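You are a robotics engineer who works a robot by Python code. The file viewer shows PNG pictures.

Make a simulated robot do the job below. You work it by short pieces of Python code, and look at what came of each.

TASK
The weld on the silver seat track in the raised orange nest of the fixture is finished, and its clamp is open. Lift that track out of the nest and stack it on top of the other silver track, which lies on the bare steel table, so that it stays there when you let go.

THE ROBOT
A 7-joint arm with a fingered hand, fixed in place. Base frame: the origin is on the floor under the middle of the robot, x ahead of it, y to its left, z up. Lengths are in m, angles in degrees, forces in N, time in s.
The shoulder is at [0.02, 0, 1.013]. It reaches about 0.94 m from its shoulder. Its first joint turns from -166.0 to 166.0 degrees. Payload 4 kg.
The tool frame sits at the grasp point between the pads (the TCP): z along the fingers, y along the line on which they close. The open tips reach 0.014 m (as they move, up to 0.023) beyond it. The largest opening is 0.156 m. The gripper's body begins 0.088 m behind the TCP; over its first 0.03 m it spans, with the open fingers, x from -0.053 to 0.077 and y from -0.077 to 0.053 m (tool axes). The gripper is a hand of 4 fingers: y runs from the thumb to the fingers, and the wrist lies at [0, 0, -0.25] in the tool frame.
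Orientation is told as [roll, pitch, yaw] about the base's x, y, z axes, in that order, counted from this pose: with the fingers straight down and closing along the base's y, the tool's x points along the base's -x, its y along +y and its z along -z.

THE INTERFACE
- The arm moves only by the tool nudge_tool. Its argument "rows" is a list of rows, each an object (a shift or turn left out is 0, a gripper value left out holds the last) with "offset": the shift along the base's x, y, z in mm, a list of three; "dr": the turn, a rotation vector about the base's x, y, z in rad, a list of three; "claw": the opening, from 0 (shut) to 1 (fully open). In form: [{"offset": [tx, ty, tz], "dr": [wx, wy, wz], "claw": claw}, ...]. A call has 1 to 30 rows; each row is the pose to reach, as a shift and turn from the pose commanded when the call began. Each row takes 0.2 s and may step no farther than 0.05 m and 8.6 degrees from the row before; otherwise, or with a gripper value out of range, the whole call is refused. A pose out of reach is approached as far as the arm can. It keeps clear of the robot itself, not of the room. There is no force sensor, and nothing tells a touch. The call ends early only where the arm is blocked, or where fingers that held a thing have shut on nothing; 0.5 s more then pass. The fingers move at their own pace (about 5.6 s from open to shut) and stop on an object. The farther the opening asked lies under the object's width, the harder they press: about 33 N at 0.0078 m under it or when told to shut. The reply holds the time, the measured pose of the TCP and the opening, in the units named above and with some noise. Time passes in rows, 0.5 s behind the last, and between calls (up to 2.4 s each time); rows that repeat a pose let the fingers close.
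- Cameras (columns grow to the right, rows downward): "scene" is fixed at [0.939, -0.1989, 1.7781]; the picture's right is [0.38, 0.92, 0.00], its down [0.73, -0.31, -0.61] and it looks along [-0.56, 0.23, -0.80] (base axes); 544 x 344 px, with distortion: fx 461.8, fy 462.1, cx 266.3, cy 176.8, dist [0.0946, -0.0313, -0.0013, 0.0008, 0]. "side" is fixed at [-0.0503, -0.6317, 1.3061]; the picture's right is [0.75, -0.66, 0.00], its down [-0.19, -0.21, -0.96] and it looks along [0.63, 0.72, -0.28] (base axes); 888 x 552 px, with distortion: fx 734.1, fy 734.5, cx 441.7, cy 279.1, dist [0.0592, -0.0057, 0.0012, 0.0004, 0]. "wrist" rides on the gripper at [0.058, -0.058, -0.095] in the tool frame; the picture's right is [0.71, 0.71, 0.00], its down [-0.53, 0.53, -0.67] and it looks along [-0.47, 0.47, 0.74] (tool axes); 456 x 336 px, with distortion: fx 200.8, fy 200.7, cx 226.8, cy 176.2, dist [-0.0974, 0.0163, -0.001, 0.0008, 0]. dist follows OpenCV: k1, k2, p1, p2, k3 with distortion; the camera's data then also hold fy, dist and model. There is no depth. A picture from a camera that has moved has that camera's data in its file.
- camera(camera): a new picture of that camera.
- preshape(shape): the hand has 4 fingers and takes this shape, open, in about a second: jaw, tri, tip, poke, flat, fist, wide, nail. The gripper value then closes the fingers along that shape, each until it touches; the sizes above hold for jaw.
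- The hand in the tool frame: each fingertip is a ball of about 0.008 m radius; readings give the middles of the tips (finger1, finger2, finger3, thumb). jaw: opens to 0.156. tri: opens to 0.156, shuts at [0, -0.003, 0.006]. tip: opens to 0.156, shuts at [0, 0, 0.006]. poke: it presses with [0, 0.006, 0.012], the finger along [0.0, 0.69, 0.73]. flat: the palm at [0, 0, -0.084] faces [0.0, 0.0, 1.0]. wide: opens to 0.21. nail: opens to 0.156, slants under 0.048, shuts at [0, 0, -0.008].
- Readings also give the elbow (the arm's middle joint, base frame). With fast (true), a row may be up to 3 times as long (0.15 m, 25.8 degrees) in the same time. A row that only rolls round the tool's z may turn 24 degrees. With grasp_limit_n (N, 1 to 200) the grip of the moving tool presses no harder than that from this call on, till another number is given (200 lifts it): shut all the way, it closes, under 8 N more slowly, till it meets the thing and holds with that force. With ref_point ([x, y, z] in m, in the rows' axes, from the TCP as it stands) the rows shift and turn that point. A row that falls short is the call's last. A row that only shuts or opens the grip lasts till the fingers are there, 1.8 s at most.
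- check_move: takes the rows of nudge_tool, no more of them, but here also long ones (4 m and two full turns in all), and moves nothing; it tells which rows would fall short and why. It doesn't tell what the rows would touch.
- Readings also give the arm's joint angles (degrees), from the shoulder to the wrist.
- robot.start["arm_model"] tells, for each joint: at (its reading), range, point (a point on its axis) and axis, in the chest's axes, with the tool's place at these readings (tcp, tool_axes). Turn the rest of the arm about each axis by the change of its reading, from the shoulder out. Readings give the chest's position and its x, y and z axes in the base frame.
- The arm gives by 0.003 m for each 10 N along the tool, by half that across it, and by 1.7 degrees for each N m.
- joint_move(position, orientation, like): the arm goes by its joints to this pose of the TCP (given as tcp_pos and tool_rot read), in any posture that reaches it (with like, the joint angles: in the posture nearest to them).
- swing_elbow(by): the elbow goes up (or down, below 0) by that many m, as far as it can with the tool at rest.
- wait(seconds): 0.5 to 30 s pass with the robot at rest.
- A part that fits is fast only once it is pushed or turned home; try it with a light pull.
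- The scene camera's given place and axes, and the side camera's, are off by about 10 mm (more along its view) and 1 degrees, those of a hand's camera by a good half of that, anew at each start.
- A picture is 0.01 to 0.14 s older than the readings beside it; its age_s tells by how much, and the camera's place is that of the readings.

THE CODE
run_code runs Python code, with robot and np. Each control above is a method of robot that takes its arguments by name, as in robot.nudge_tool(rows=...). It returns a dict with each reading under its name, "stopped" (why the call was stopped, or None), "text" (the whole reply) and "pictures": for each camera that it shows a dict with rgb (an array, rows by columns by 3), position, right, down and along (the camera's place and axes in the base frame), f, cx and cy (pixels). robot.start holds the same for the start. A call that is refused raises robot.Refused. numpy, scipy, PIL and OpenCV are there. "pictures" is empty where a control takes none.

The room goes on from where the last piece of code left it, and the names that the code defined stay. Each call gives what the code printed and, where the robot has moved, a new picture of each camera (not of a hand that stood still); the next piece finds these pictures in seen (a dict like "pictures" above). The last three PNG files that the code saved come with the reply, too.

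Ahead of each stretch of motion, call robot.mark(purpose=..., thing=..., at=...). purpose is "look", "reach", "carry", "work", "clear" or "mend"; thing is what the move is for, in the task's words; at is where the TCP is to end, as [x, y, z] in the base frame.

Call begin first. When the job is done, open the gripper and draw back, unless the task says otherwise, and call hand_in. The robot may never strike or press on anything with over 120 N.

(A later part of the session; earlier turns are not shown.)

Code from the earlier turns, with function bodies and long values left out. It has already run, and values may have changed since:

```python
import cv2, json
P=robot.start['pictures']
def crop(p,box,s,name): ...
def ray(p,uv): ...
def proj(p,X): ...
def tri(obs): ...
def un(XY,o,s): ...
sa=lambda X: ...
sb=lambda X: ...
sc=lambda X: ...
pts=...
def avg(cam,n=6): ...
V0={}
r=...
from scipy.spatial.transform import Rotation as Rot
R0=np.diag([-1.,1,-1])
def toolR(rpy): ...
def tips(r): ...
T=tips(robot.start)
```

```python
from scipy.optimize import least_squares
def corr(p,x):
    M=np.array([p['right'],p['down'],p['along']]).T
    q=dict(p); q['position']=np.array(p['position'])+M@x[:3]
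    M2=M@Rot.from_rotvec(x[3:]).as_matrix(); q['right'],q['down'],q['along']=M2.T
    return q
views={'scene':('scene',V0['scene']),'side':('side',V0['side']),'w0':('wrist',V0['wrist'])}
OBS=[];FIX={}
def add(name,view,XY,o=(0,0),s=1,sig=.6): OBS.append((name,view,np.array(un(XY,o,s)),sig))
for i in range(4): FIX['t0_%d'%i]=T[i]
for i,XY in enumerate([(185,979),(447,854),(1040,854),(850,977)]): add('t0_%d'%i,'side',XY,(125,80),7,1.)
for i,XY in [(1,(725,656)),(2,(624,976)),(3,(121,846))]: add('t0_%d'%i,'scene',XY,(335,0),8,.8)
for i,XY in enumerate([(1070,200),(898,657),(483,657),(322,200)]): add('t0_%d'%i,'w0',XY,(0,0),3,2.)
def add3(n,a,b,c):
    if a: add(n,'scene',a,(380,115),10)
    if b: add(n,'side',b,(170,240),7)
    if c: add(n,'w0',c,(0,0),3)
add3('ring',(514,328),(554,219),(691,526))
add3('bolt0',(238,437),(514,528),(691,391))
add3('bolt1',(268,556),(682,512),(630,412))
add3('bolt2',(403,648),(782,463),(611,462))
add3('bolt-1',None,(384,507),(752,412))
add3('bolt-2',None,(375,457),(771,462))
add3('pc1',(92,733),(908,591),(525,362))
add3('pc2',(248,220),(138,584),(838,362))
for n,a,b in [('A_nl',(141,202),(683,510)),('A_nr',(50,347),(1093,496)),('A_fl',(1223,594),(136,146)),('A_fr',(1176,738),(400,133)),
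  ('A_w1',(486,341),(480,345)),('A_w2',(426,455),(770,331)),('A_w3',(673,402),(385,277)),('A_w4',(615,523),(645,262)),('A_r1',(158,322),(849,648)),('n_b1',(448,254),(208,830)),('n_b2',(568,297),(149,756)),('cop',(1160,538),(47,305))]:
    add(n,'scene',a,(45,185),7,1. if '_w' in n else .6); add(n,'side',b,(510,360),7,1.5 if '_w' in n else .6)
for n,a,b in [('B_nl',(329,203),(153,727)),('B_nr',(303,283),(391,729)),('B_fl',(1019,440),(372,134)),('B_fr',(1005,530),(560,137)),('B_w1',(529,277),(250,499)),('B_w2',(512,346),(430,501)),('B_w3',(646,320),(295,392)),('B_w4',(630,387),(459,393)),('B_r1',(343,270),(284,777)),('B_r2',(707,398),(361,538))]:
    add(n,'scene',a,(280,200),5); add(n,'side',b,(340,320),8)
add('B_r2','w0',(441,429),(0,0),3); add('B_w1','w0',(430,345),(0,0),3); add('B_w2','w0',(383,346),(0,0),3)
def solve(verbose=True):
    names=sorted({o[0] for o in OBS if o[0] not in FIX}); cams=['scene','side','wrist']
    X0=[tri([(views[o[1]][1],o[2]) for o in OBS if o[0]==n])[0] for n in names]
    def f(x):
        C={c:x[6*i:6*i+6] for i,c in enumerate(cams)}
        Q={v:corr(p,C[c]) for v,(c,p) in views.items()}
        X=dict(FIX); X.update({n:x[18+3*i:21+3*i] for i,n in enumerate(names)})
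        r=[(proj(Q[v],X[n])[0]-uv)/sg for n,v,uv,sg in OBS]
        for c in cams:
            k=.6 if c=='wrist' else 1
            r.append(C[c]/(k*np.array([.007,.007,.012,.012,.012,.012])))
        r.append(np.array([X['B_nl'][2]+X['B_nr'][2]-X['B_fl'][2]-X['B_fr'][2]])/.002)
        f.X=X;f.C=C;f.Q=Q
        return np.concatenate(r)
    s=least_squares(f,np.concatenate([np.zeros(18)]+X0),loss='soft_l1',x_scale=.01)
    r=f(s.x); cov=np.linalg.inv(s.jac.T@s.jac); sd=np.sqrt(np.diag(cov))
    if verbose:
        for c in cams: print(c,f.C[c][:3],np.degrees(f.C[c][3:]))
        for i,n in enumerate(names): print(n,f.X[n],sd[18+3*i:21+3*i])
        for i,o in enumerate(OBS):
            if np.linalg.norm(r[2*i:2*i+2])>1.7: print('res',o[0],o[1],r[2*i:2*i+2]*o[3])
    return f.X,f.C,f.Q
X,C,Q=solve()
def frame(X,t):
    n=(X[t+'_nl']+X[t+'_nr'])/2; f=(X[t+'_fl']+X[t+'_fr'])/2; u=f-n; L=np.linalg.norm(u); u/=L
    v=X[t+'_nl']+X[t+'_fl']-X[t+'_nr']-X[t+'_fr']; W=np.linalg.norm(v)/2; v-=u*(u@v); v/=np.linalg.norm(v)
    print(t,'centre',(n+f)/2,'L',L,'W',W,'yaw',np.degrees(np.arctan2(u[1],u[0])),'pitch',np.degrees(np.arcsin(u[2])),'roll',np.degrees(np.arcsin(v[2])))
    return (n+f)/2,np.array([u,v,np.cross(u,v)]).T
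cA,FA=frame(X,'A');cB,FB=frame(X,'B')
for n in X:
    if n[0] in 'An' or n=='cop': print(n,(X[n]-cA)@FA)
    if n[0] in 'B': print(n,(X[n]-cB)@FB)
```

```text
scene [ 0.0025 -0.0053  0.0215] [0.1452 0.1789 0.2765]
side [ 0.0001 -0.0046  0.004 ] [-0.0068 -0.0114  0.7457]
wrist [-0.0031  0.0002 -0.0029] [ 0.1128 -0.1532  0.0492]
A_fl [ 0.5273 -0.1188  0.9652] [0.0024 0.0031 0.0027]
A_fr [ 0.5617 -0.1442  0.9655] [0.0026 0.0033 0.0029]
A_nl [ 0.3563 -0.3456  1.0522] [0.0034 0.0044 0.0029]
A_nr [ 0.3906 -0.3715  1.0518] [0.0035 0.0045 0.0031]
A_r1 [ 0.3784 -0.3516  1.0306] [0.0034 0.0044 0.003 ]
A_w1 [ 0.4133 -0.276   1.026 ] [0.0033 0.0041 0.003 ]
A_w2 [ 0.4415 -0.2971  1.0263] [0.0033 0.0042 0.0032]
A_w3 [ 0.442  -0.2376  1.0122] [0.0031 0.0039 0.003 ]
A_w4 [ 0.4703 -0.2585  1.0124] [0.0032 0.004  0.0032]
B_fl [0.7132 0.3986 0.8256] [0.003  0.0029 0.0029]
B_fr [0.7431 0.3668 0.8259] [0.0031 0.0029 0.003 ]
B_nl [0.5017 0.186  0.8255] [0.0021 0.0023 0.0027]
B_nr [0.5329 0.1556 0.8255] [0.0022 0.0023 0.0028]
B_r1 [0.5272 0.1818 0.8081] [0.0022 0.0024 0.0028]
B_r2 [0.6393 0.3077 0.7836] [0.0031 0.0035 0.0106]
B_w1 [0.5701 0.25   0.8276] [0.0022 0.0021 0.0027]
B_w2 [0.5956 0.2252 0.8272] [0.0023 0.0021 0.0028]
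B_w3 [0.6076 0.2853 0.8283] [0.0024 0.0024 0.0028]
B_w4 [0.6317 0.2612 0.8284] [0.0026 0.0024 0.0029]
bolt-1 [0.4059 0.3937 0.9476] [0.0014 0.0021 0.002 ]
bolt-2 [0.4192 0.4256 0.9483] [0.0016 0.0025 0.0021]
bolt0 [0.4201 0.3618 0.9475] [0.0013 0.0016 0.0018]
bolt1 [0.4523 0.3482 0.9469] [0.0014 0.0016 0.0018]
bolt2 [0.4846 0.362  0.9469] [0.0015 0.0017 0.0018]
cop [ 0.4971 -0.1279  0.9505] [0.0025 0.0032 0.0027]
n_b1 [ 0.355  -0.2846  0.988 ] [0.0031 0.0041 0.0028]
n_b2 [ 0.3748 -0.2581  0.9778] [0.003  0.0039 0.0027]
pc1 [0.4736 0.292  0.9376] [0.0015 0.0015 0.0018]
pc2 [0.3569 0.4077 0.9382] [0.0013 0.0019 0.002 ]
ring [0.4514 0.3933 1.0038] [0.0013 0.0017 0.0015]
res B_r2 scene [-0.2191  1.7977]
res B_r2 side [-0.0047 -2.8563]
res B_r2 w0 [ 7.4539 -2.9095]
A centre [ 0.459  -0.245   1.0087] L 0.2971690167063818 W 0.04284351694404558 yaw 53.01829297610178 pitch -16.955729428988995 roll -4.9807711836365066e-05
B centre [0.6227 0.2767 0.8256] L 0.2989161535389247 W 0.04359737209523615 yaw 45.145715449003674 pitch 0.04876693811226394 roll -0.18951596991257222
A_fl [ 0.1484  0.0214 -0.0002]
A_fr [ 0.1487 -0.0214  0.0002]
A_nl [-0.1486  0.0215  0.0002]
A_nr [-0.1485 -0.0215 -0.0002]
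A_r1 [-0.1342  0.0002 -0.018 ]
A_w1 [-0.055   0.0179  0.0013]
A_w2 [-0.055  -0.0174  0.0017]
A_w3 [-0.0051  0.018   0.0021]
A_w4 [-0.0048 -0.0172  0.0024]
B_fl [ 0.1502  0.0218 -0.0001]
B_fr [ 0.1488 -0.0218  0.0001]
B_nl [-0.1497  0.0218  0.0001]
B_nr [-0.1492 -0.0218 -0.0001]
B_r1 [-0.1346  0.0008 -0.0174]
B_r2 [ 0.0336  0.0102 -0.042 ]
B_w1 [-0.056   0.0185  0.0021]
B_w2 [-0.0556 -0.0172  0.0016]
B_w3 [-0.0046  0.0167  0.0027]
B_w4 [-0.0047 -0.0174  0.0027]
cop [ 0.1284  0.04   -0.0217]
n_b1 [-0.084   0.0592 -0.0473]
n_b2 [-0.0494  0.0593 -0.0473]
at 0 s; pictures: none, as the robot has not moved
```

```python
OBS[:]=[o for o in OBS if not(o[0]=='B_r2' and o[1]=='side')]
X,C,Q=solve(False); cA,FA=frame(X,'A');cB,FB=frame(X,'B')
s7=lambda Z:un(Z,(45,185),7); d7=lambda Z:un(Z,(510,360),7)
for n,a,b in [('armtop',s7((932,142)),sc((485,197))),('hinge near',s7((808,365)),sc((587,461))),('head',s7((668,110)),sc((436,474))),('guide n far side',s7((280,470)),None),('barroot',s7((700,232)),sc((527,505)))]:
    if b is None: continue
    Y,e=tri([(Q['scene'],a),(Q['side'],b)]); print(n,Y,(Y-cA)@FA,e[0])
def onplane(p,uv,c,n):
    o,d=ray(p,uv); return o+d*((c-o)@n)/(d@n)
for n,uv in [('bl',(692,742)),('br',(1103,714))]:
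    print(n,(onplane(Q['side'],d7(uv),X['A_nl'],FA[:,0])-cA)@FA)
for n,uv,h in [('hinge far',(895,392),-.025),('guide1',(280,480),-.01),('guide1b',(350,500),-.01),('guide2',(960,722),-.01),('guide2b',(1028,742),-.01),('blk1a',(245,330),-.012),('blk1b',(352,368),-.012),('blk2a',(885,555),-.008),('blk2b',(1052,615),-.008),('ring2',(765,537),-.018),('ring3',(1135,670),-.018),('stop',(1205,700),-.012)]:
    print(n,(onplane(Q['scene'],s7(uv),cA+h*FA[:,2],FA[:,2])-cA)@FA)
for n,a,b in [('nozzle tip',sb((294,270)),un((322,795),(340,320),8)),('clamp2 head',sb((405,545)),(503,252)),('clamp2 arm',sb((652,575)),(523,224))]:
    Y,e=tri([(Q['scene'],a),(Q['side'],b)]); print(n,Y,(Y-cB)@FB,e[0])
crop(V0['side'],(400,320,620,520),6,'a.png')
crop(V0['side'],(400,180,660,400),5,'b.png')
```

```text
A centre [ 0.459  -0.2443  1.0087] L 0.296628185074107 W 0.04283660249666605 yaw 53.03337658603679 pitch -16.996999498660816 roll 0.05250214242127457
B centre [0.6224 0.2769 0.8256] L 0.29852168650925975 W 0.04356952555002641 yaw 45.11726776679998 pitch 0.030213726571662106 roll -0.15074229670375772
armtop [ 0.4156 -0.1541  1.0486] [0.0323 0.0889 0.0515] 0.0009701590855428137
hinge near [ 0.4179 -0.2009  0.9716] [ 0.0203  0.0589 -0.0327] 0.0014387876142059873
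head [ 0.3399 -0.2151  1.0013] [-0.044   0.1127 -0.0213] 0.0017243872274519576
barroot [ 0.3712 -0.2186  0.9818] [-0.023   0.0856 -0.0352] 0.00010940228237672944
bl [-0.1483  0.0215 -0.0234]
br [-0.1483 -0.0214 -0.0224]
hinge far [ 0.0454  0.0551 -0.025 ]
guide1 [-0.0859 -0.0311 -0.01  ]
guide1b [-0.0683 -0.0301 -0.01  ]
guide2 [ 0.095 -0.032 -0.01 ]
guide2b [ 0.1133 -0.031  -0.01  ]
blk1a [-0.1125  0.0038 -0.012 ]
blk1b [-0.0843  0.0037 -0.012 ]
blk2a [ 0.0608  0.0027 -0.008 ]
blk2b [ 0.1075  0.0027 -0.008 ]
ring2 [ 0.0295  0.0003 -0.018 ]
ring3 [ 0.1337  0.0003 -0.018 ]
stop [ 0.1536 -0.0034 -0.012 ]
nozzle tip [0.5203 0.1599 0.8147] [-0.1549 -0.0102 -0.0108] 0.0007384404294645976
clamp2 head [0.7061 0.0757 1.0393] [-0.0834 -0.2018  0.2132] 0.01597718067467782
clamp2 arm [0.7638 0.1121 1.0738] [-0.0168 -0.2171  0.2477] 0.0016205802751214679
at 0 s; pictures: a.png, b.png
```

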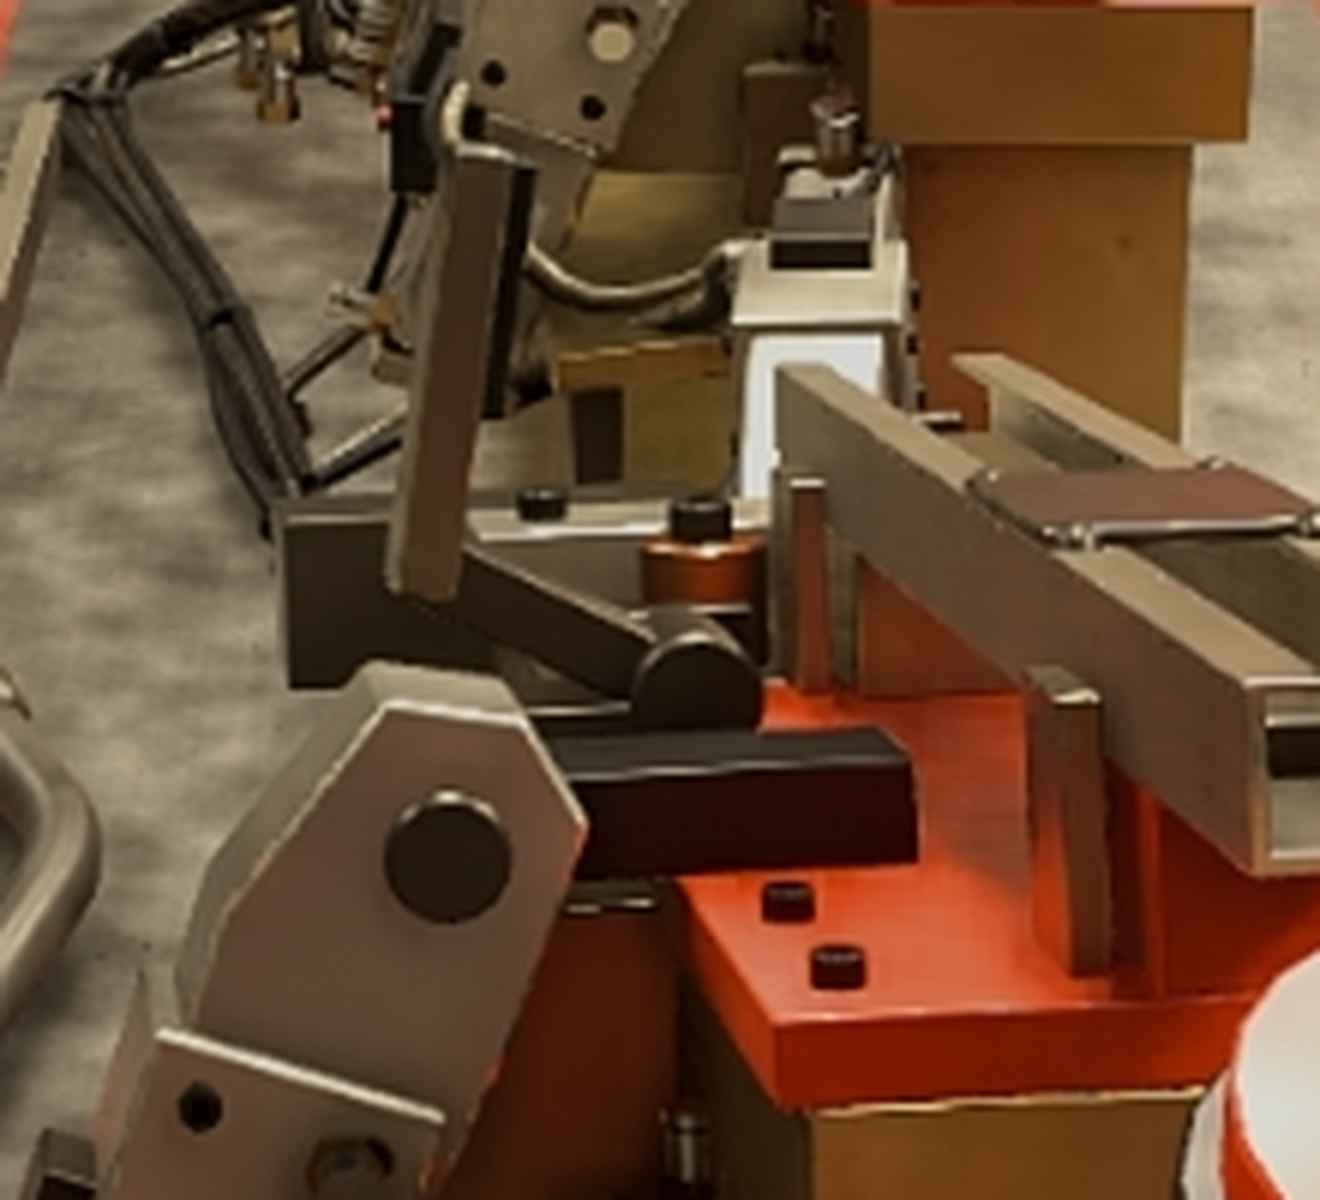

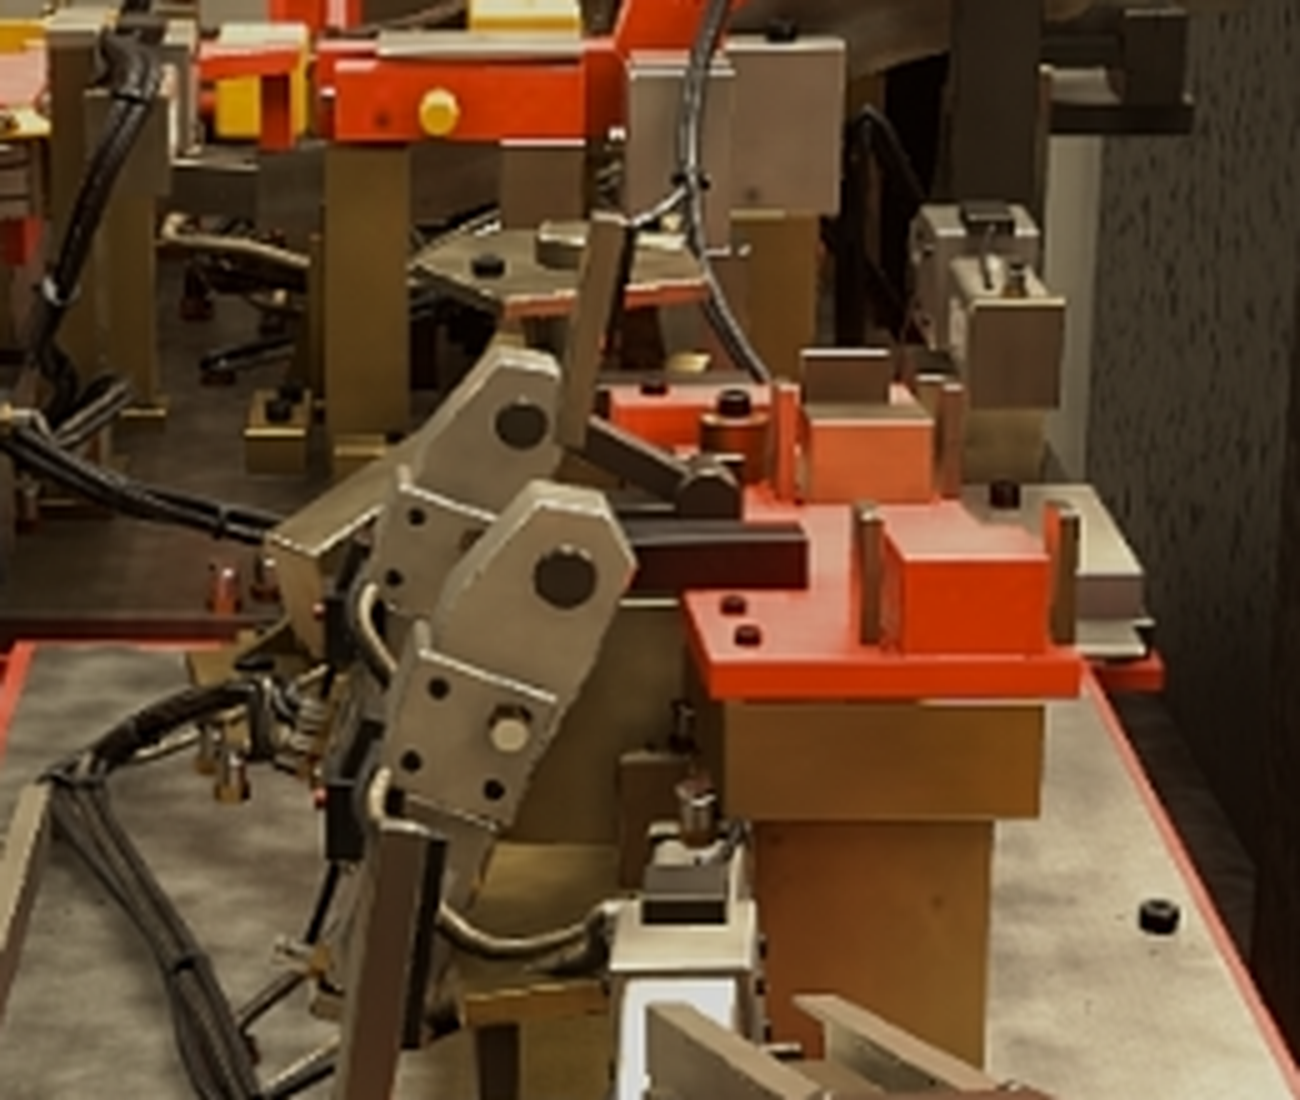

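```python
Rz=lambda a:Rot.from_euler('z',a,degrees=True).as_matrix()
cmd={'p':np.array([0.371,0.310,1.128]),'R':R0.copy()}
def row(p,R,claw=None):
    d={'offset':[float(a) for a in (np.array(p)-cmd['p'])*1000],'dr':[float(a) for a in Rot.from_matrix(R@cmd['R'].T).as_rotvec()]}
    if claw is not None: d['claw']=float(claw)
    return d
RA=FA@Rz(-45)@R0; RB=Rz(0.1)@R0; wA=FA[:,2]
plan=[(cA+.11*wA,RA),(cA,RA),(cA+.09*wA,RA),([.5,0.,1.16],RB),(cB+[0,0,.28],RB),(cB+[0,0,.03],RB)]
print(robot.check_move(rows=[row(p,R) for p,R in plan])['text'])
```

```text
would fall short: row 5, 6 (row 5: joint 3, 6 at its end (1 is at the shoulder); short by 0.098 m and 0.0 degrees; another posture of the arm reaches the last pose)
fingertips at the last pose, as now bent (base frame): [[0.536, 0.277, 0.85], [0.622, 0.363, 0.85], [0.708, 0.278, 0.85], [0.623, 0.191, 0.85]]
at 0 s; pictures: scene, wrist, side
```

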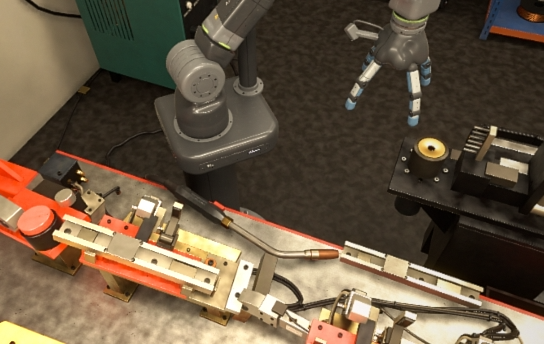

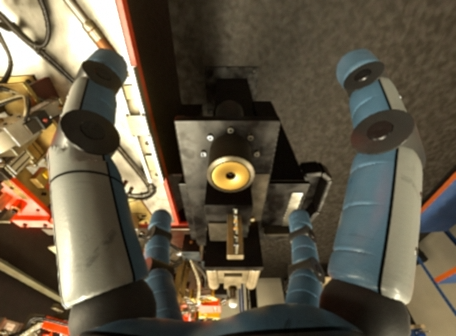

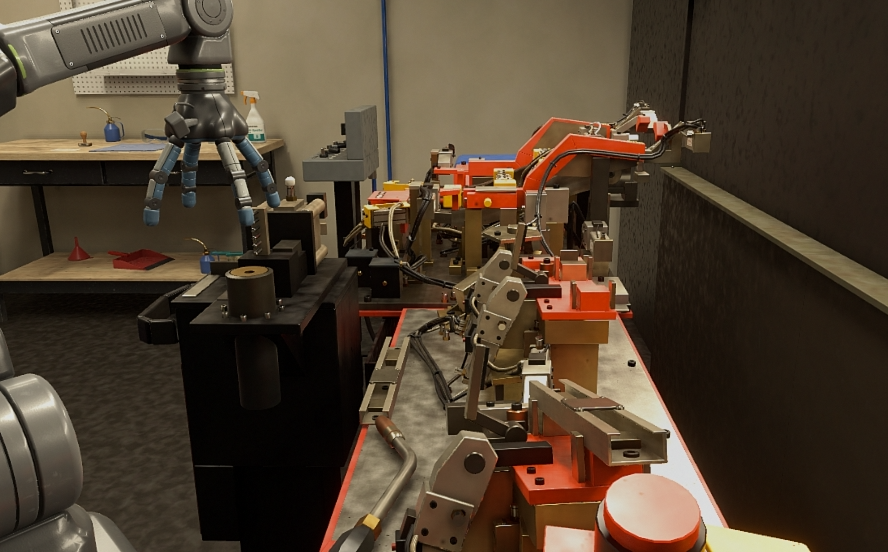

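```python
def Bf(u,v,z): 
    p=cB+u*FB[:,0]+v*FB[:,1]; p[2]=z; return p
plan=[(cA+.11*wA,RA),(cA,RA),(cA+.11*wA,RA),(Bf(-.36,-.1,1.125),RB),(Bf(-.25,-.01,1.08),RB),(Bf(-.1,0,.98),RB),(Bf(0,0,.90),RB),(Bf(0,0,.852),RB),(Bf(0,0,.92),RB),(Bf(-.15,0,1.05),RB)]
r=robot.check_move(rows=[row(p,R) for p,R in plan]); print({k:v for k,v in r.items() if k!='pictures'})
r=robot.check_move(rows=[row(p,R) for p,R in plan[:7]+[(Bf(0.02,0,.90),RB),(Bf(0.02,0,.85),RB)]]); print(r['text'])
r=robot.check_move(rows=[row(p,R) for p,R in [(cA+.14*wA,RA),(cA-.02*wA,RA)]]); print(r['text'])
```

```text
{'stopped': None, 'text': 'every row is in reach\nfingertips at the last pose, as now bent (base frame): [[0.43, 0.171, 1.044], [0.516, 0.257, 1.044], [0.602, 0.171, 1.044], [0.517, 0.085, 1.044]]', 'every row is in reach': '', 'fingertips at the last pose, as now bent (base frame)': [[0.43, 0.171, 1.044], [0.516, 0.257, 1.044], [0.602, 0.171, 1.044], [0.517, 0.085, 1.044]]}
every row is in reach
fingertips at the last pose, as now bent (base frame): [[0.55, 0.291, 0.844], [0.636, 0.377, 0.844], [0.722, 0.292, 0.844], [0.637, 0.205, 0.844]]
every row is in reach
fingertips at the last pose, as now bent (base frame): [[0.371, -0.26, 1.002], [0.441, -0.167, 0.966], [0.538, -0.24, 0.966], [0.468, -0.333, 1.002]]
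at 0 s; pictures: scene, wrist, side
```

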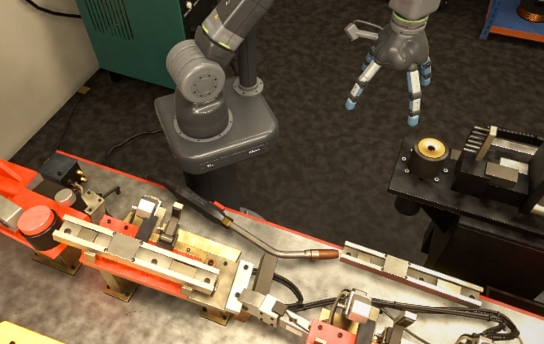

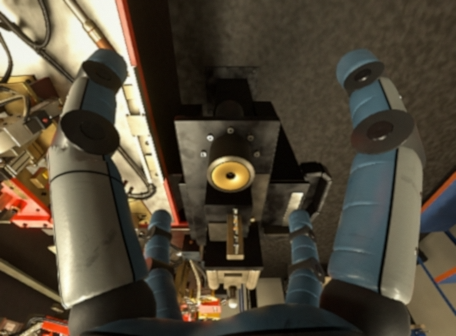

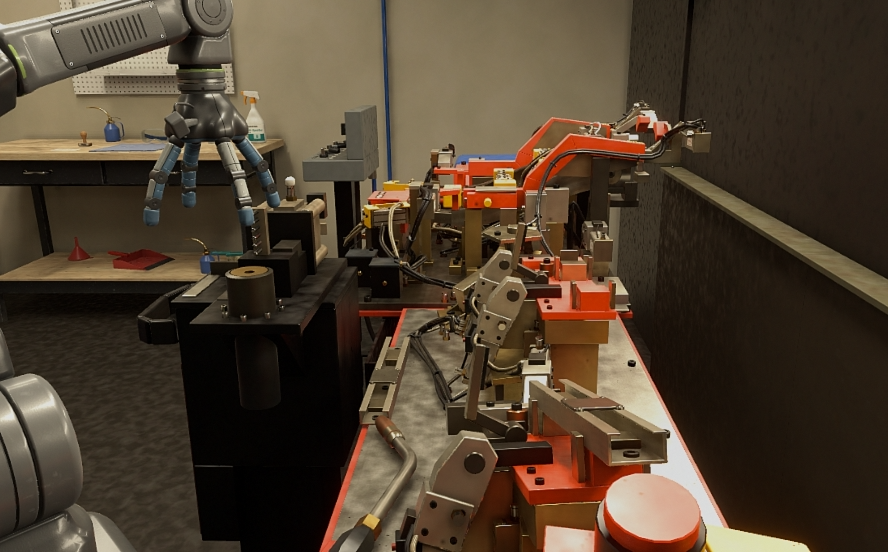

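```python
from scipy.interpolate import CubicSpline
def ease(n): return (1-np.cos(np.pi*np.arange(1,n+1)/n))/2
def slerp(Ra,Rb,s): return Rot.from_rotvec(s*Rot.from_matrix(Rb@Ra.T).as_rotvec()).as_matrix()@Ra
def run(poses,**kw):
    r=robot.nudge_tool(rows=[row(*q) for q in poses],**kw)
    cmd['p']=np.array(poses[-1][0]);cmd['R']=poses[-1][1]
    print(r['stopped']);print(r['text']);return r
pre=cA+.11*wA; p0=cmd['p'].copy()
poses=[(p0+(pre-p0)*s+np.array([0,0,.02*np.sin(np.pi*s)]),slerp(R0,RA,s),1-.33*min(1,s*1.2)) for s in ease(20)]
chk=robot.check_move(rows=[row(*q) for q in poses])['text'];print(chk)
if chk.startswith('every'):
    robot.mark(purpose='reach',thing='silver seat track in the orange nest',at=[float(a) for a in cA])
    r1=run(poses)
```

```text
every row is in reach
fingertips at the last pose, as now bent (base frame): [[0.394, -0.23, 1.126], [0.464, -0.137, 1.09], [0.561, -0.21, 1.09], [0.491, -0.303, 1.126]]
None
t: 4.7
tcp_pos: [0.4774, -0.2186, 1.1122]
tool_rot: [-12.1, 12.0, 6.8]
width: 0.1038
shape: jaw
fingertips: [[0.0595, -0.0004, 0.0067], [0.0005, 0.0602, 0.0056], [-0.0591, -0.0008, 0.0056], [0.0001, -0.06, 0.0057]]
joint angles: [156.9, -47.0, 93.9, 63.1, -148.0, -102.6, 33.6]
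elbow: [0.2578, 0.0602, 1.2319]
joints allow a turn about the tool's z of: [150.0, -210.0]
chest position: [-0.0006, 0.0001, 1.0132]
chest axes: [[1.0, 0.0, 0.0], [0.0, 1.0, 0.0], [0.0, 0.0, 1.0]]
at 5 s; pictures: scene, wrist, side
```

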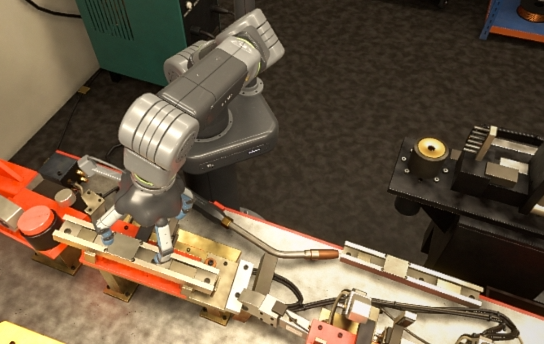

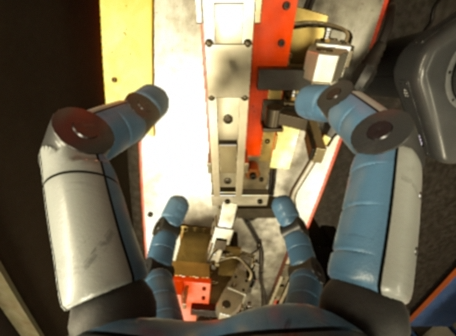

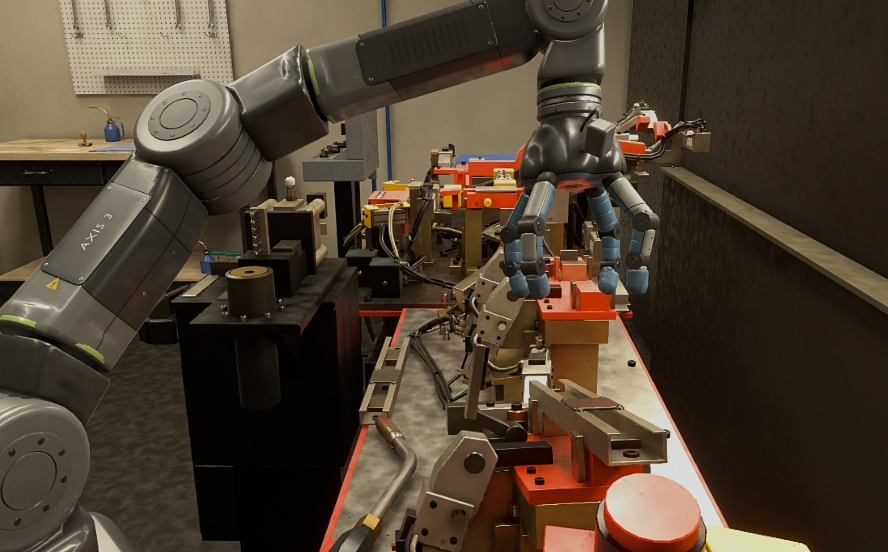

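```python
V1={}
for c in ['scene','side','wrist']: V1[c],r=avg(c,4)
print(cmd['p'],Rot.from_matrix(cmd['R']@R0).as_euler('xyz',degrees=True))
print({k:v for k,v in V1['wrist'].items() if k!='rgb'})
crop(V1['scene'],(80,165,210,275),8,'a.png')
crop(V1['side'],(490,190,670,320),7,'b.png')
crop(V1['wrist'],(120,10,345,235),6,'c.png')
T1=tips(r1)
print((proj(Q['scene'],T1)+.5-[80,165])*8)
print((proj(Q['side'],T1)+.5-[490,190])*7)
W1=corr(V1['wrist'],C['wrist'])
print((proj(W1,T1)+.5-[120,10])*6)
for n in X:
    if n[0] in 'An' or n=='cop': print(n,(proj(W1,X[n])+.5-[120,10])*6)
```

```text
[ 0.4785 -0.2186  1.1139] [-12.1594  11.9671   6.7459]
{'position': array([ 0.4479, -0.2576,  1.2301]), 'right': array([-0.7984,  0.6021, -0.0005]), 'down': array([0.5453, 0.7234, 0.4234]), 'along': array([ 0.2553,  0.3378, -0.9059]), 'f': 200.8, 'cx': 226.8, 'cy': 176.2, 'fy': 200.7, 'dist': array([-0.0974,  0.0163, -0.001 ,  0.0008,  0.    ]), 'model': 'radial', 'age_s': 0.041}
[[398.0096 264.4248]
 [782.2291 398.3419]
 [623.5395 747.148 ]
 [215.9114 603.0485]]
[[ 367.6143  714.2829]
 [ 233.6362  702.8231]
 [ 835.3487  682.6316]
 [1037.2628  683.6949]]
[[1135.7557  547.763 ]
 [ 983.9218 1163.1927]
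 [ 357.5055 1158.1132]
 [ 211.4425  551.3429]]
A_fl [[ 739.1264 1124.3844]]
A_fr [[ 573.5452 1126.2016]]
A_nl [[ 868.1683 -748.7235]]
A_nr [[ 469.5338 -741.3885]]
A_r1 [[ 666.3336 -483.7767]]
A_w1 [[780.999  214.0745]]
A_w2 [[545.8587 215.0617]]
A_w3 [[763.5885 537.5642]]
A_w4 [[560.8739 539.8802]]
cop [[ 810.2886 1011.153 ]]
n_b1 [[1009.6074  -11.2345]]
n_b2 [[979.9613 211.5511]]
at 5 s; pictures: a.png, b.png, c.png
```

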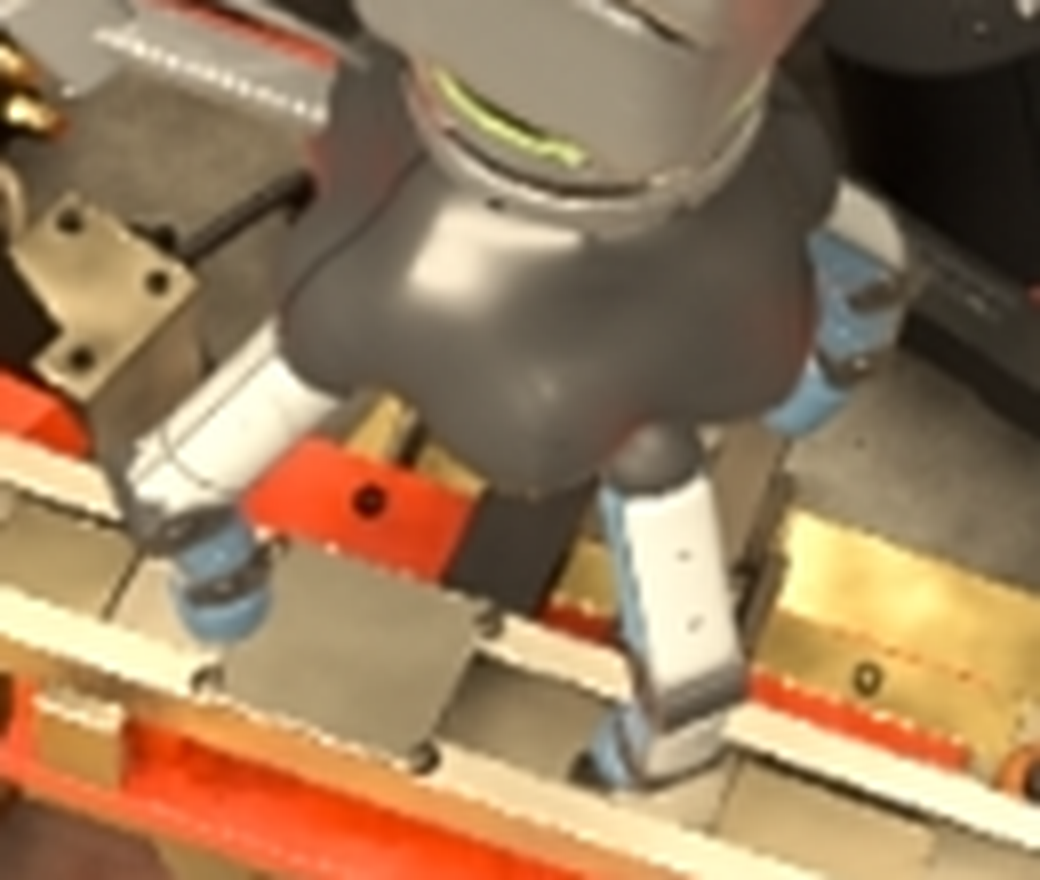

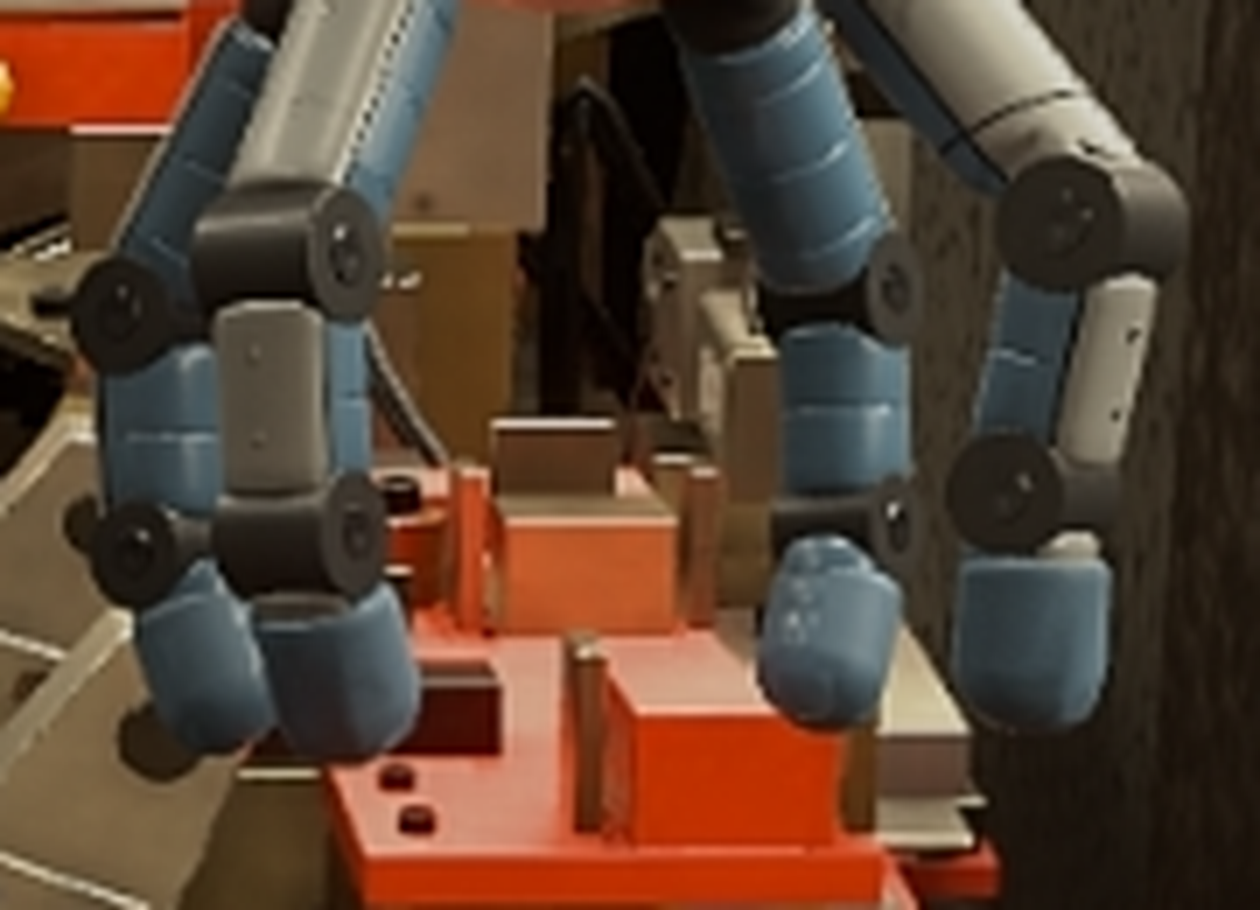

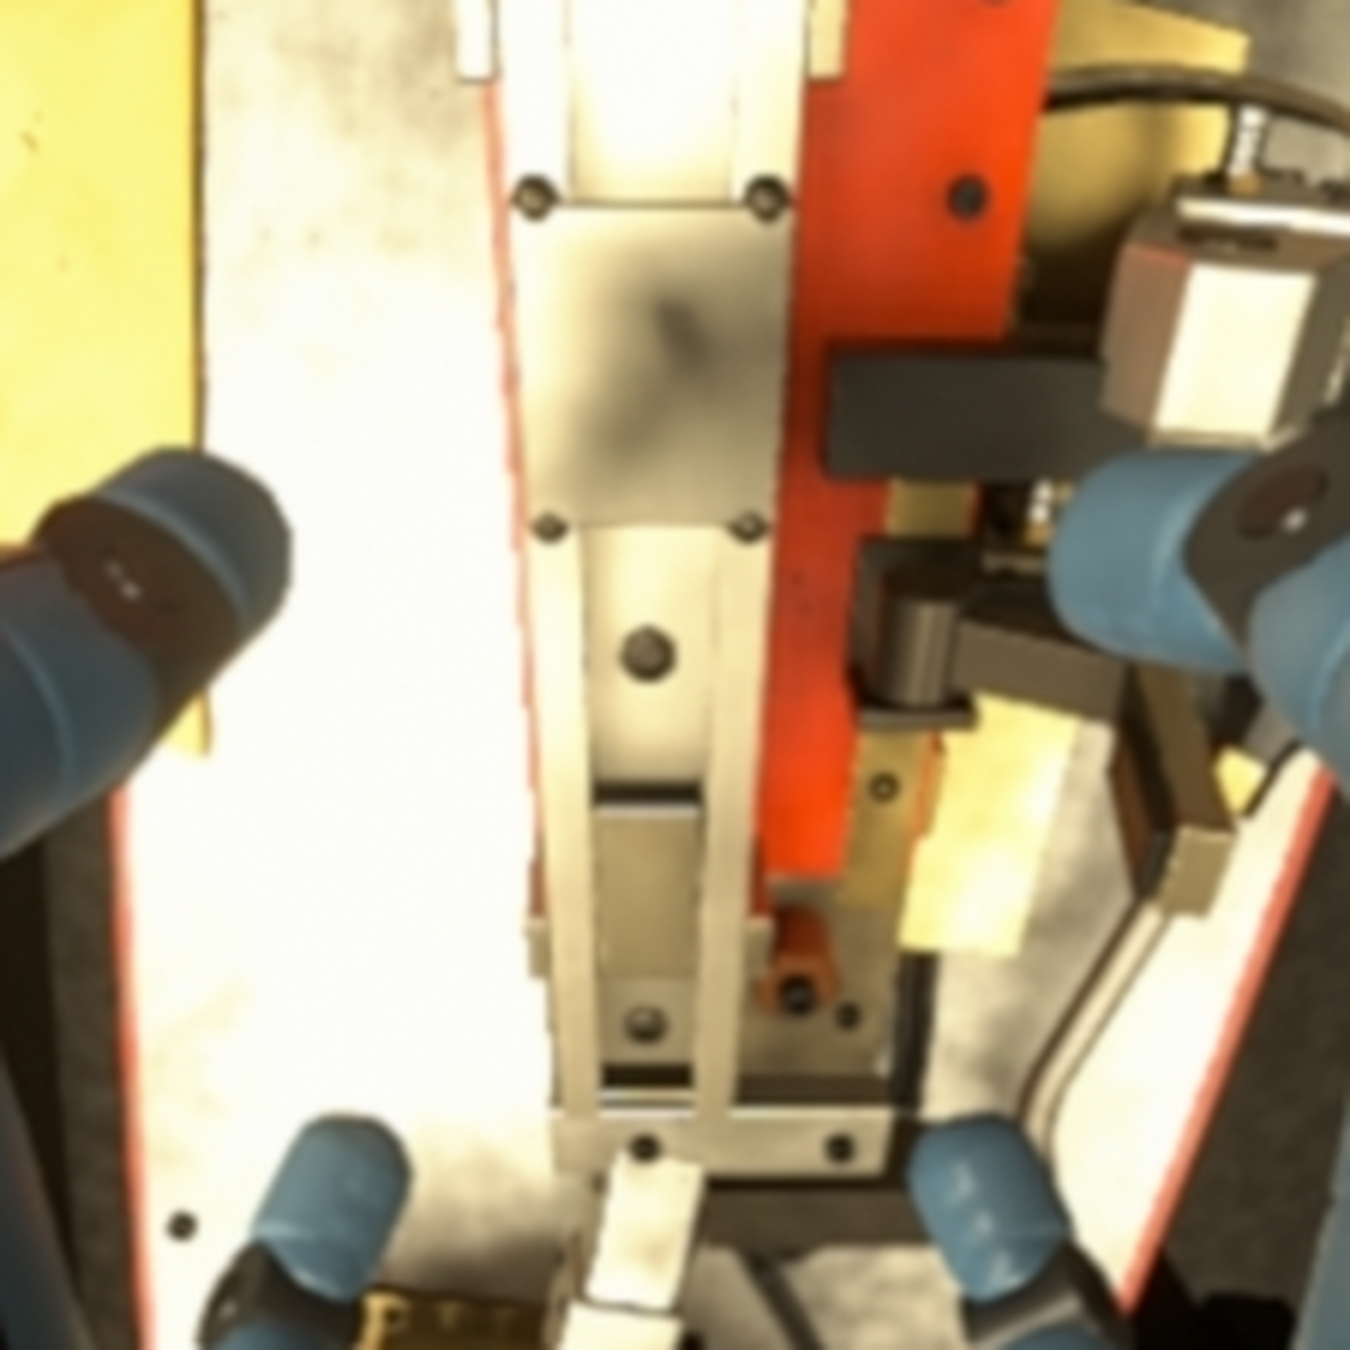

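```python
views['w1']=('wrist',V1['wrist'])
for i in range(4): FIX['t1_%d'%i]=T1[i]
for n,XY in [('A_w1',(767,198)),('A_w2',(534,198)),('A_w3',(749,526)),('A_w4',(548,526)),('cop',(798,996)),('n_b2',(967,197)),('A_r2',(648,654)),('A_r3',(645,1024)),('n_b3',(883,787)),('n_b4',(847,1015)),('n_arm',(1197,871))]: add(n,'w1',XY,(120,10),6,.5)
for n,XY in [('A_r2',(765,537)),('A_r3',(1135,670)),('n_b3',(1003,454)),('n_b4',(1263,549)),('n_arm',(932,142))]: add(n,'scene',XY,(45,185),7)
add('n_arm','side',(487,152),(400,320),6)
for i,XY in enumerate([(355,698),(222,698),(828,674),(1028,668)]): add('t1_%d'%i,'side',XY,(490,190),7,1.5)
for i,XY in enumerate([(1140,555),(968,1172),(352,1172),(203,540)]): add('t1_%d'%i,'w1',XY,(120,10),6,2)
add('t1_3','scene',(220,603),(80,165),8,1); add('t1_1','scene',(796,398),(80,165),8,1.5)
X,C,Q=solve(); cA,FA=frame(X,'A');cB,FB=frame(X,'B')
for n in X:
    if n[0] in 'An' or n=='cop' or n[:2]=='t1': print(n,(X[n]-cA)@FA)
print('tcp',(np.array(r1['tcp_pos'])-cA)@FA)
```

```text
scene [-0.0021 -0.0065  0.0183] [0.014  0.4419 0.2314]
side [ 0.0003 -0.0047 -0.0002] [-0.0876  0.0226  0.8899]
wrist [-0.003  -0.001  -0.0027] [-0.2569  0.0304  0.0555]
A_fl [ 0.5276 -0.1198  0.9634] [0.0012 0.0011 0.0012]
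A_fr [ 0.562  -0.1454  0.9636] [0.0013 0.0011 0.0012]
A_nl [ 0.3561 -0.3473  1.0509] [0.0013 0.0011 0.0012]
A_nr [ 0.3904 -0.3735  1.0505] [0.0013 0.001  0.0012]
A_r1 [ 0.3782 -0.3534  1.0291] [0.0013 0.0011 0.0012]
A_r2 [ 0.4727 -0.2281  0.981 ] [0.0008 0.0009 0.0024]
A_r3 [ 0.5331 -0.1485  0.9501] [0.0011 0.0012 0.0022]
A_w1 [ 0.4133 -0.2776  1.0246] [0.0007 0.0007 0.0015]
A_w2 [ 0.4412 -0.2987  1.0248] [0.0007 0.0008 0.0015]
A_w3 [ 0.4426 -0.239   1.0106] [0.0007 0.0008 0.0016]
A_w4 [ 0.4705 -0.2601  1.0109] [0.0007 0.0007 0.0016]
B_fl [0.7155 0.4015 0.8224] [0.0018 0.0021 0.002 ]
B_fr [0.7456 0.3695 0.8226] [0.0018 0.0021 0.0021]
B_nl [0.5025 0.1875 0.8225] [0.0015 0.0017 0.0017]
B_nr [0.5338 0.1568 0.8224] [0.0015 0.0016 0.0017]
B_r1 [0.5282 0.1833 0.805 ] [0.0016 0.0017 0.0017]
B_r2 [0.645  0.2993 0.8058] [0.0018 0.0018 0.0027]
B_w1 [0.5717 0.2523 0.8246] [0.0016 0.0017 0.0017]
B_w2 [0.5974 0.2274 0.8241] [0.0016 0.0016 0.0018]
B_w3 [0.6091 0.2873 0.8252] [0.0016 0.0019 0.0019]
B_w4 [0.6333 0.263  0.8253] [0.0017 0.0018 0.002 ]
bolt-1 [0.4065 0.3962 0.946 ] [0.0013 0.0018 0.0016]
bolt-2 [0.4199 0.4286 0.9466] [0.0015 0.0022 0.0018]
bolt0 [0.4207 0.3639 0.9459] [0.0011 0.0013 0.0014]
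bolt1 [0.453  0.3503 0.9452] [0.0012 0.0013 0.0014]
bolt2 [0.4855 0.3642 0.9452] [0.0012 0.0014 0.0014]
cop [ 0.4971 -0.1295  0.9486] [0.0011 0.0012 0.0012]
n_arm [ 0.4151 -0.1556  1.0476] [0.0007 0.0009 0.001 ]
n_b1 [ 0.3547 -0.2859  0.9863] [0.0013 0.0012 0.0013]
n_b2 [ 0.3747 -0.2595  0.9761] [0.0009 0.0009 0.0011]
n_b3 [ 0.4493 -0.1611  0.9382] [0.0011 0.0012 0.0027]
n_b4 [ 0.4947 -0.1004  0.9136] [0.0012 0.0014 0.0026]
pc1 [0.4745 0.2938 0.9358] [0.0012 0.0012 0.0013]
pc2 [0.3571 0.4101 0.9367] [0.0012 0.0016 0.0015]
ring [0.4521 0.3954 1.0026] [0.0011 0.0014 0.0013]
A centre [ 0.459  -0.2465  1.0071] L 0.298169265808957 W 0.04304563875237913 yaw 53.018939751204115 pitch -17.006346009474246 roll 0.11222105351084864
B centre [0.6244 0.2788 0.8225] L 0.3010367448154244 W 0.04387146196111649 yaw 45.11455907370971 pitch 0.01181586291608443 roll -0.087077600701285
t1_0 [-0.0413  0.0441  0.1035]
t1_1 [0.0433 0.0453 0.1047]
t1_2 [ 0.0424 -0.04    0.1047]
t1_3 [-0.0413 -0.0401  0.1045]
A_fl [ 0.149   0.0215 -0.0002]
A_fr [ 0.1492 -0.0215  0.0002]
A_nl [-0.149   0.0216  0.0002]
A_nr [-0.1491 -0.0216 -0.0002]
A_r1 [-0.1346  0.0002 -0.0181]
A_r2 [ 0.0296  0.0001 -0.0182]
A_r3 [ 0.1342 -0.0003 -0.0186]
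A_w1 [-0.0551  0.0178  0.0014]
A_w2 [-0.0552 -0.0172  0.0017]
A_w3 [-0.0048  0.0176  0.0022]
A_w4 [-0.0049 -0.0173  0.0025]
cop [ 0.1284  0.04   -0.022 ]
n_arm [0.0323 0.0899 0.0521]
n_b1 [-0.084   0.0595 -0.0476]
n_b2 [-0.0494  0.0595 -0.0476]
n_b3 [ 0.0798  0.0591 -0.0477]
n_b4 [ 0.1595  0.0593 -0.0492]
tcp [0.0012 0.0023 0.1103]
at 5 s; pictures: none, as the robot has not moved
```

```python
RA=FA@Rz(-45)@R0; wA=FA[:,2]
g=cA-.006*wA+np.array([.0005,0,0]); p0=cmd['p'].copy(); Rs=cmd['R'].copy()
robot.mark(purpose='reach',thing='silver seat track in the orange nest',at=[float(a) for a in g])
r2=run([(p0+(g-p0)*s,slerp(Rs,RA,s),.67-.06*min(1,2*s)) for s in ease(8)])
print((np.array(r2['tcp_pos'])-cA)@FA); print((tips(r2)-cA)@FA)
crop(robot.camera(camera='side')['pictures']['side'],(450,290,690,490),5,'a.png')
```

```text
None
t: 6.7
tcp_pos: [0.4574, -0.2462, 1.0014]
tool_rot: [-12.1, 12.0, 6.7]
width: 0.0947
shape: jaw
fingertips: [[0.0552, -0.0004, 0.0063], [0.0004, 0.0549, 0.0066], [-0.055, 0.0003, 0.0057], [0.0003, -0.0553, 0.0057]]
joint angles: [151.7, -55.1, 90.7, 83.5, -140.8, -87.6, 25.9]
elbow: [0.2724, 0.0921, 1.1997]
joints allow a turn about the tool's z of: [160.0, -210.0]
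chest position: [-0.0006, 0.0001, 1.0132]
chest axes: [[1.0, 0.0, 0.0], [0.0, 1.0, 0.0], [0.0, 0.0, 1.0]]
[ 0.001   0.0015 -0.0057]
[[-0.0383  0.0402 -0.012 ]
 [ 0.0395  0.0406 -0.0122]
 [ 0.0401 -0.0372 -0.0114]
 [-0.0384 -0.0374 -0.0114]]
at 7 s; pictures: scene, wrist, side, a.png
```

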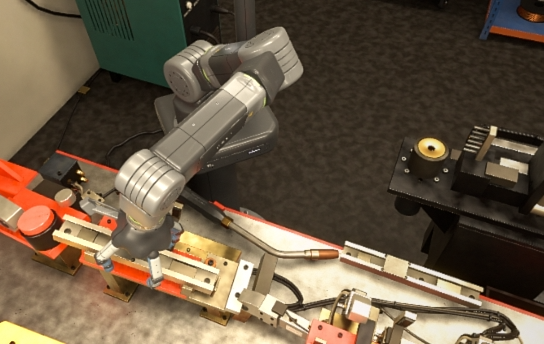

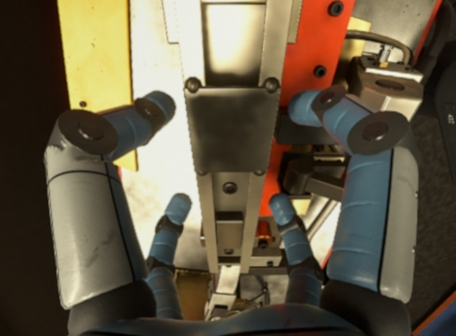

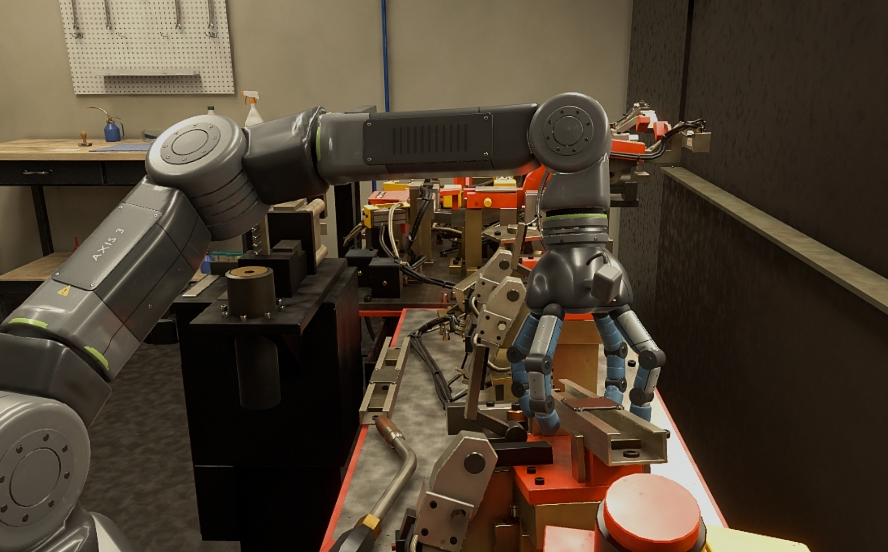

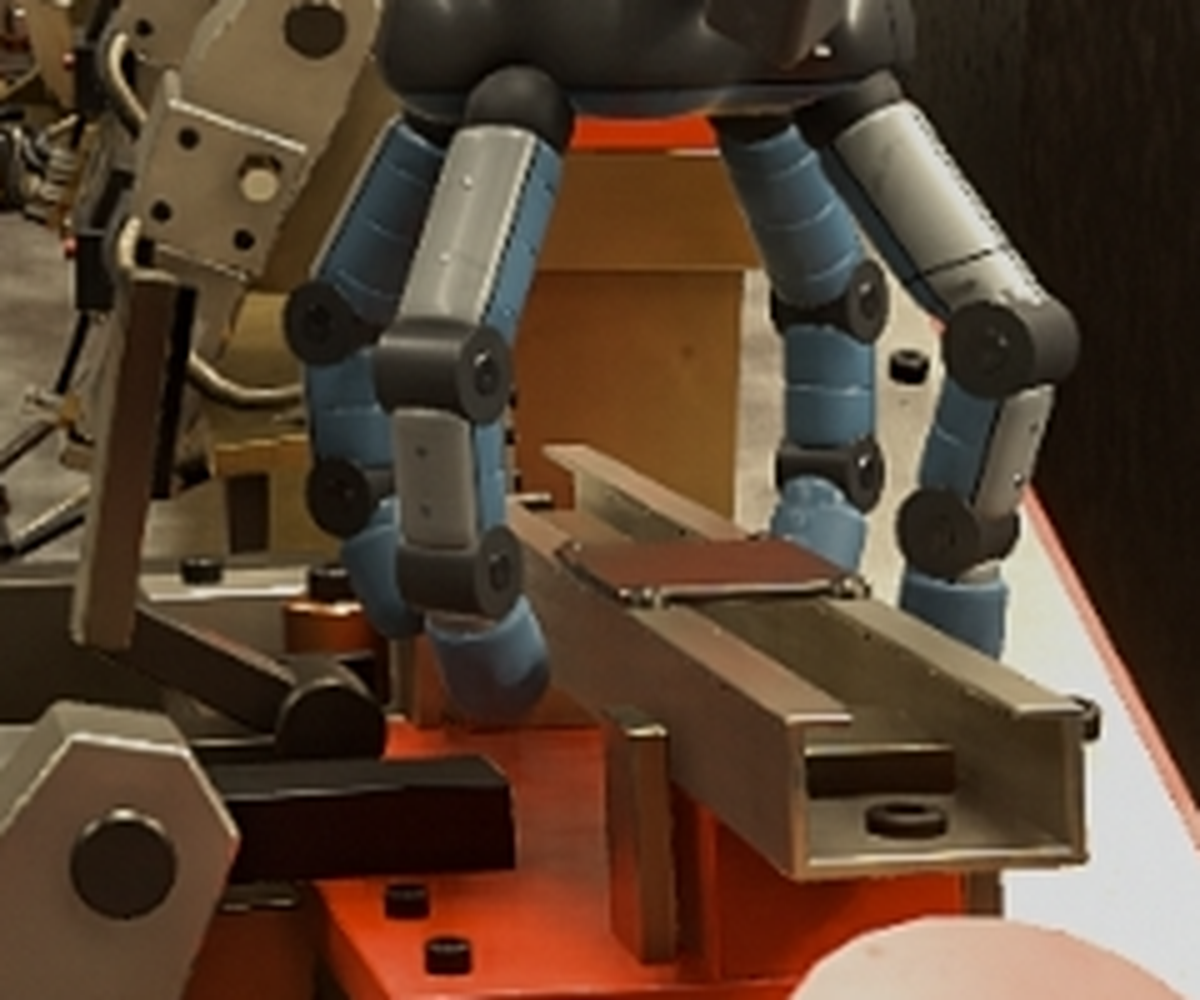

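```python
g2=cmd['p']-.0012*FA[:,1]-.001*wA
r3=run([(g2,RA,.55),(g2,RA,0.)])
print((np.array(r3['tcp_pos'])-cA)@FA); print((tips(r3)-cA)@FA)
crop(robot.camera(camera='side')['pictures']['side'],(450,290,690,490),5,'a.png')
V3,_=avg('wrist',3); crop(V3,(0,0,456,336),3,'b.png')
```

```text
None
t: 8.6
tcp_pos: [0.46, -0.2502, 0.9984]
tool_rot: [-12.1, 12.1, 7.1]
width: 0.0572
shape: jaw
fingertips: [[0.0304, 0.0098, 0.0033], [0.0092, 0.0309, 0.0025], [-0.0248, -0.0106, 0.0019], [-0.0001, -0.0323, 0.0041]]
joint angles: [152.2, -55.3, 91.1, 83.2, -140.7, -87.4, 25.5]
elbow: [0.2746, 0.0929, 1.1985]
joints allow a turn about the tool's z of: [160.0, -210.0]
chest position: [-0.0006, 0.0, 1.0132]
chest axes: [[1.0, 0.0, 0.0], [0.0, 1.0, 0.0001], [0.0, -0.0001, 1.0]]
[ 0.0003 -0.003  -0.009 ]
[[-0.0145  0.0253 -0.0123]
 [ 0.0154  0.0254 -0.0115]
 [ 0.0105 -0.028  -0.0109]
 [-0.0223 -0.0261 -0.0131]]
at 9 s; pictures: scene, wrist, side, a.png, b.png
```

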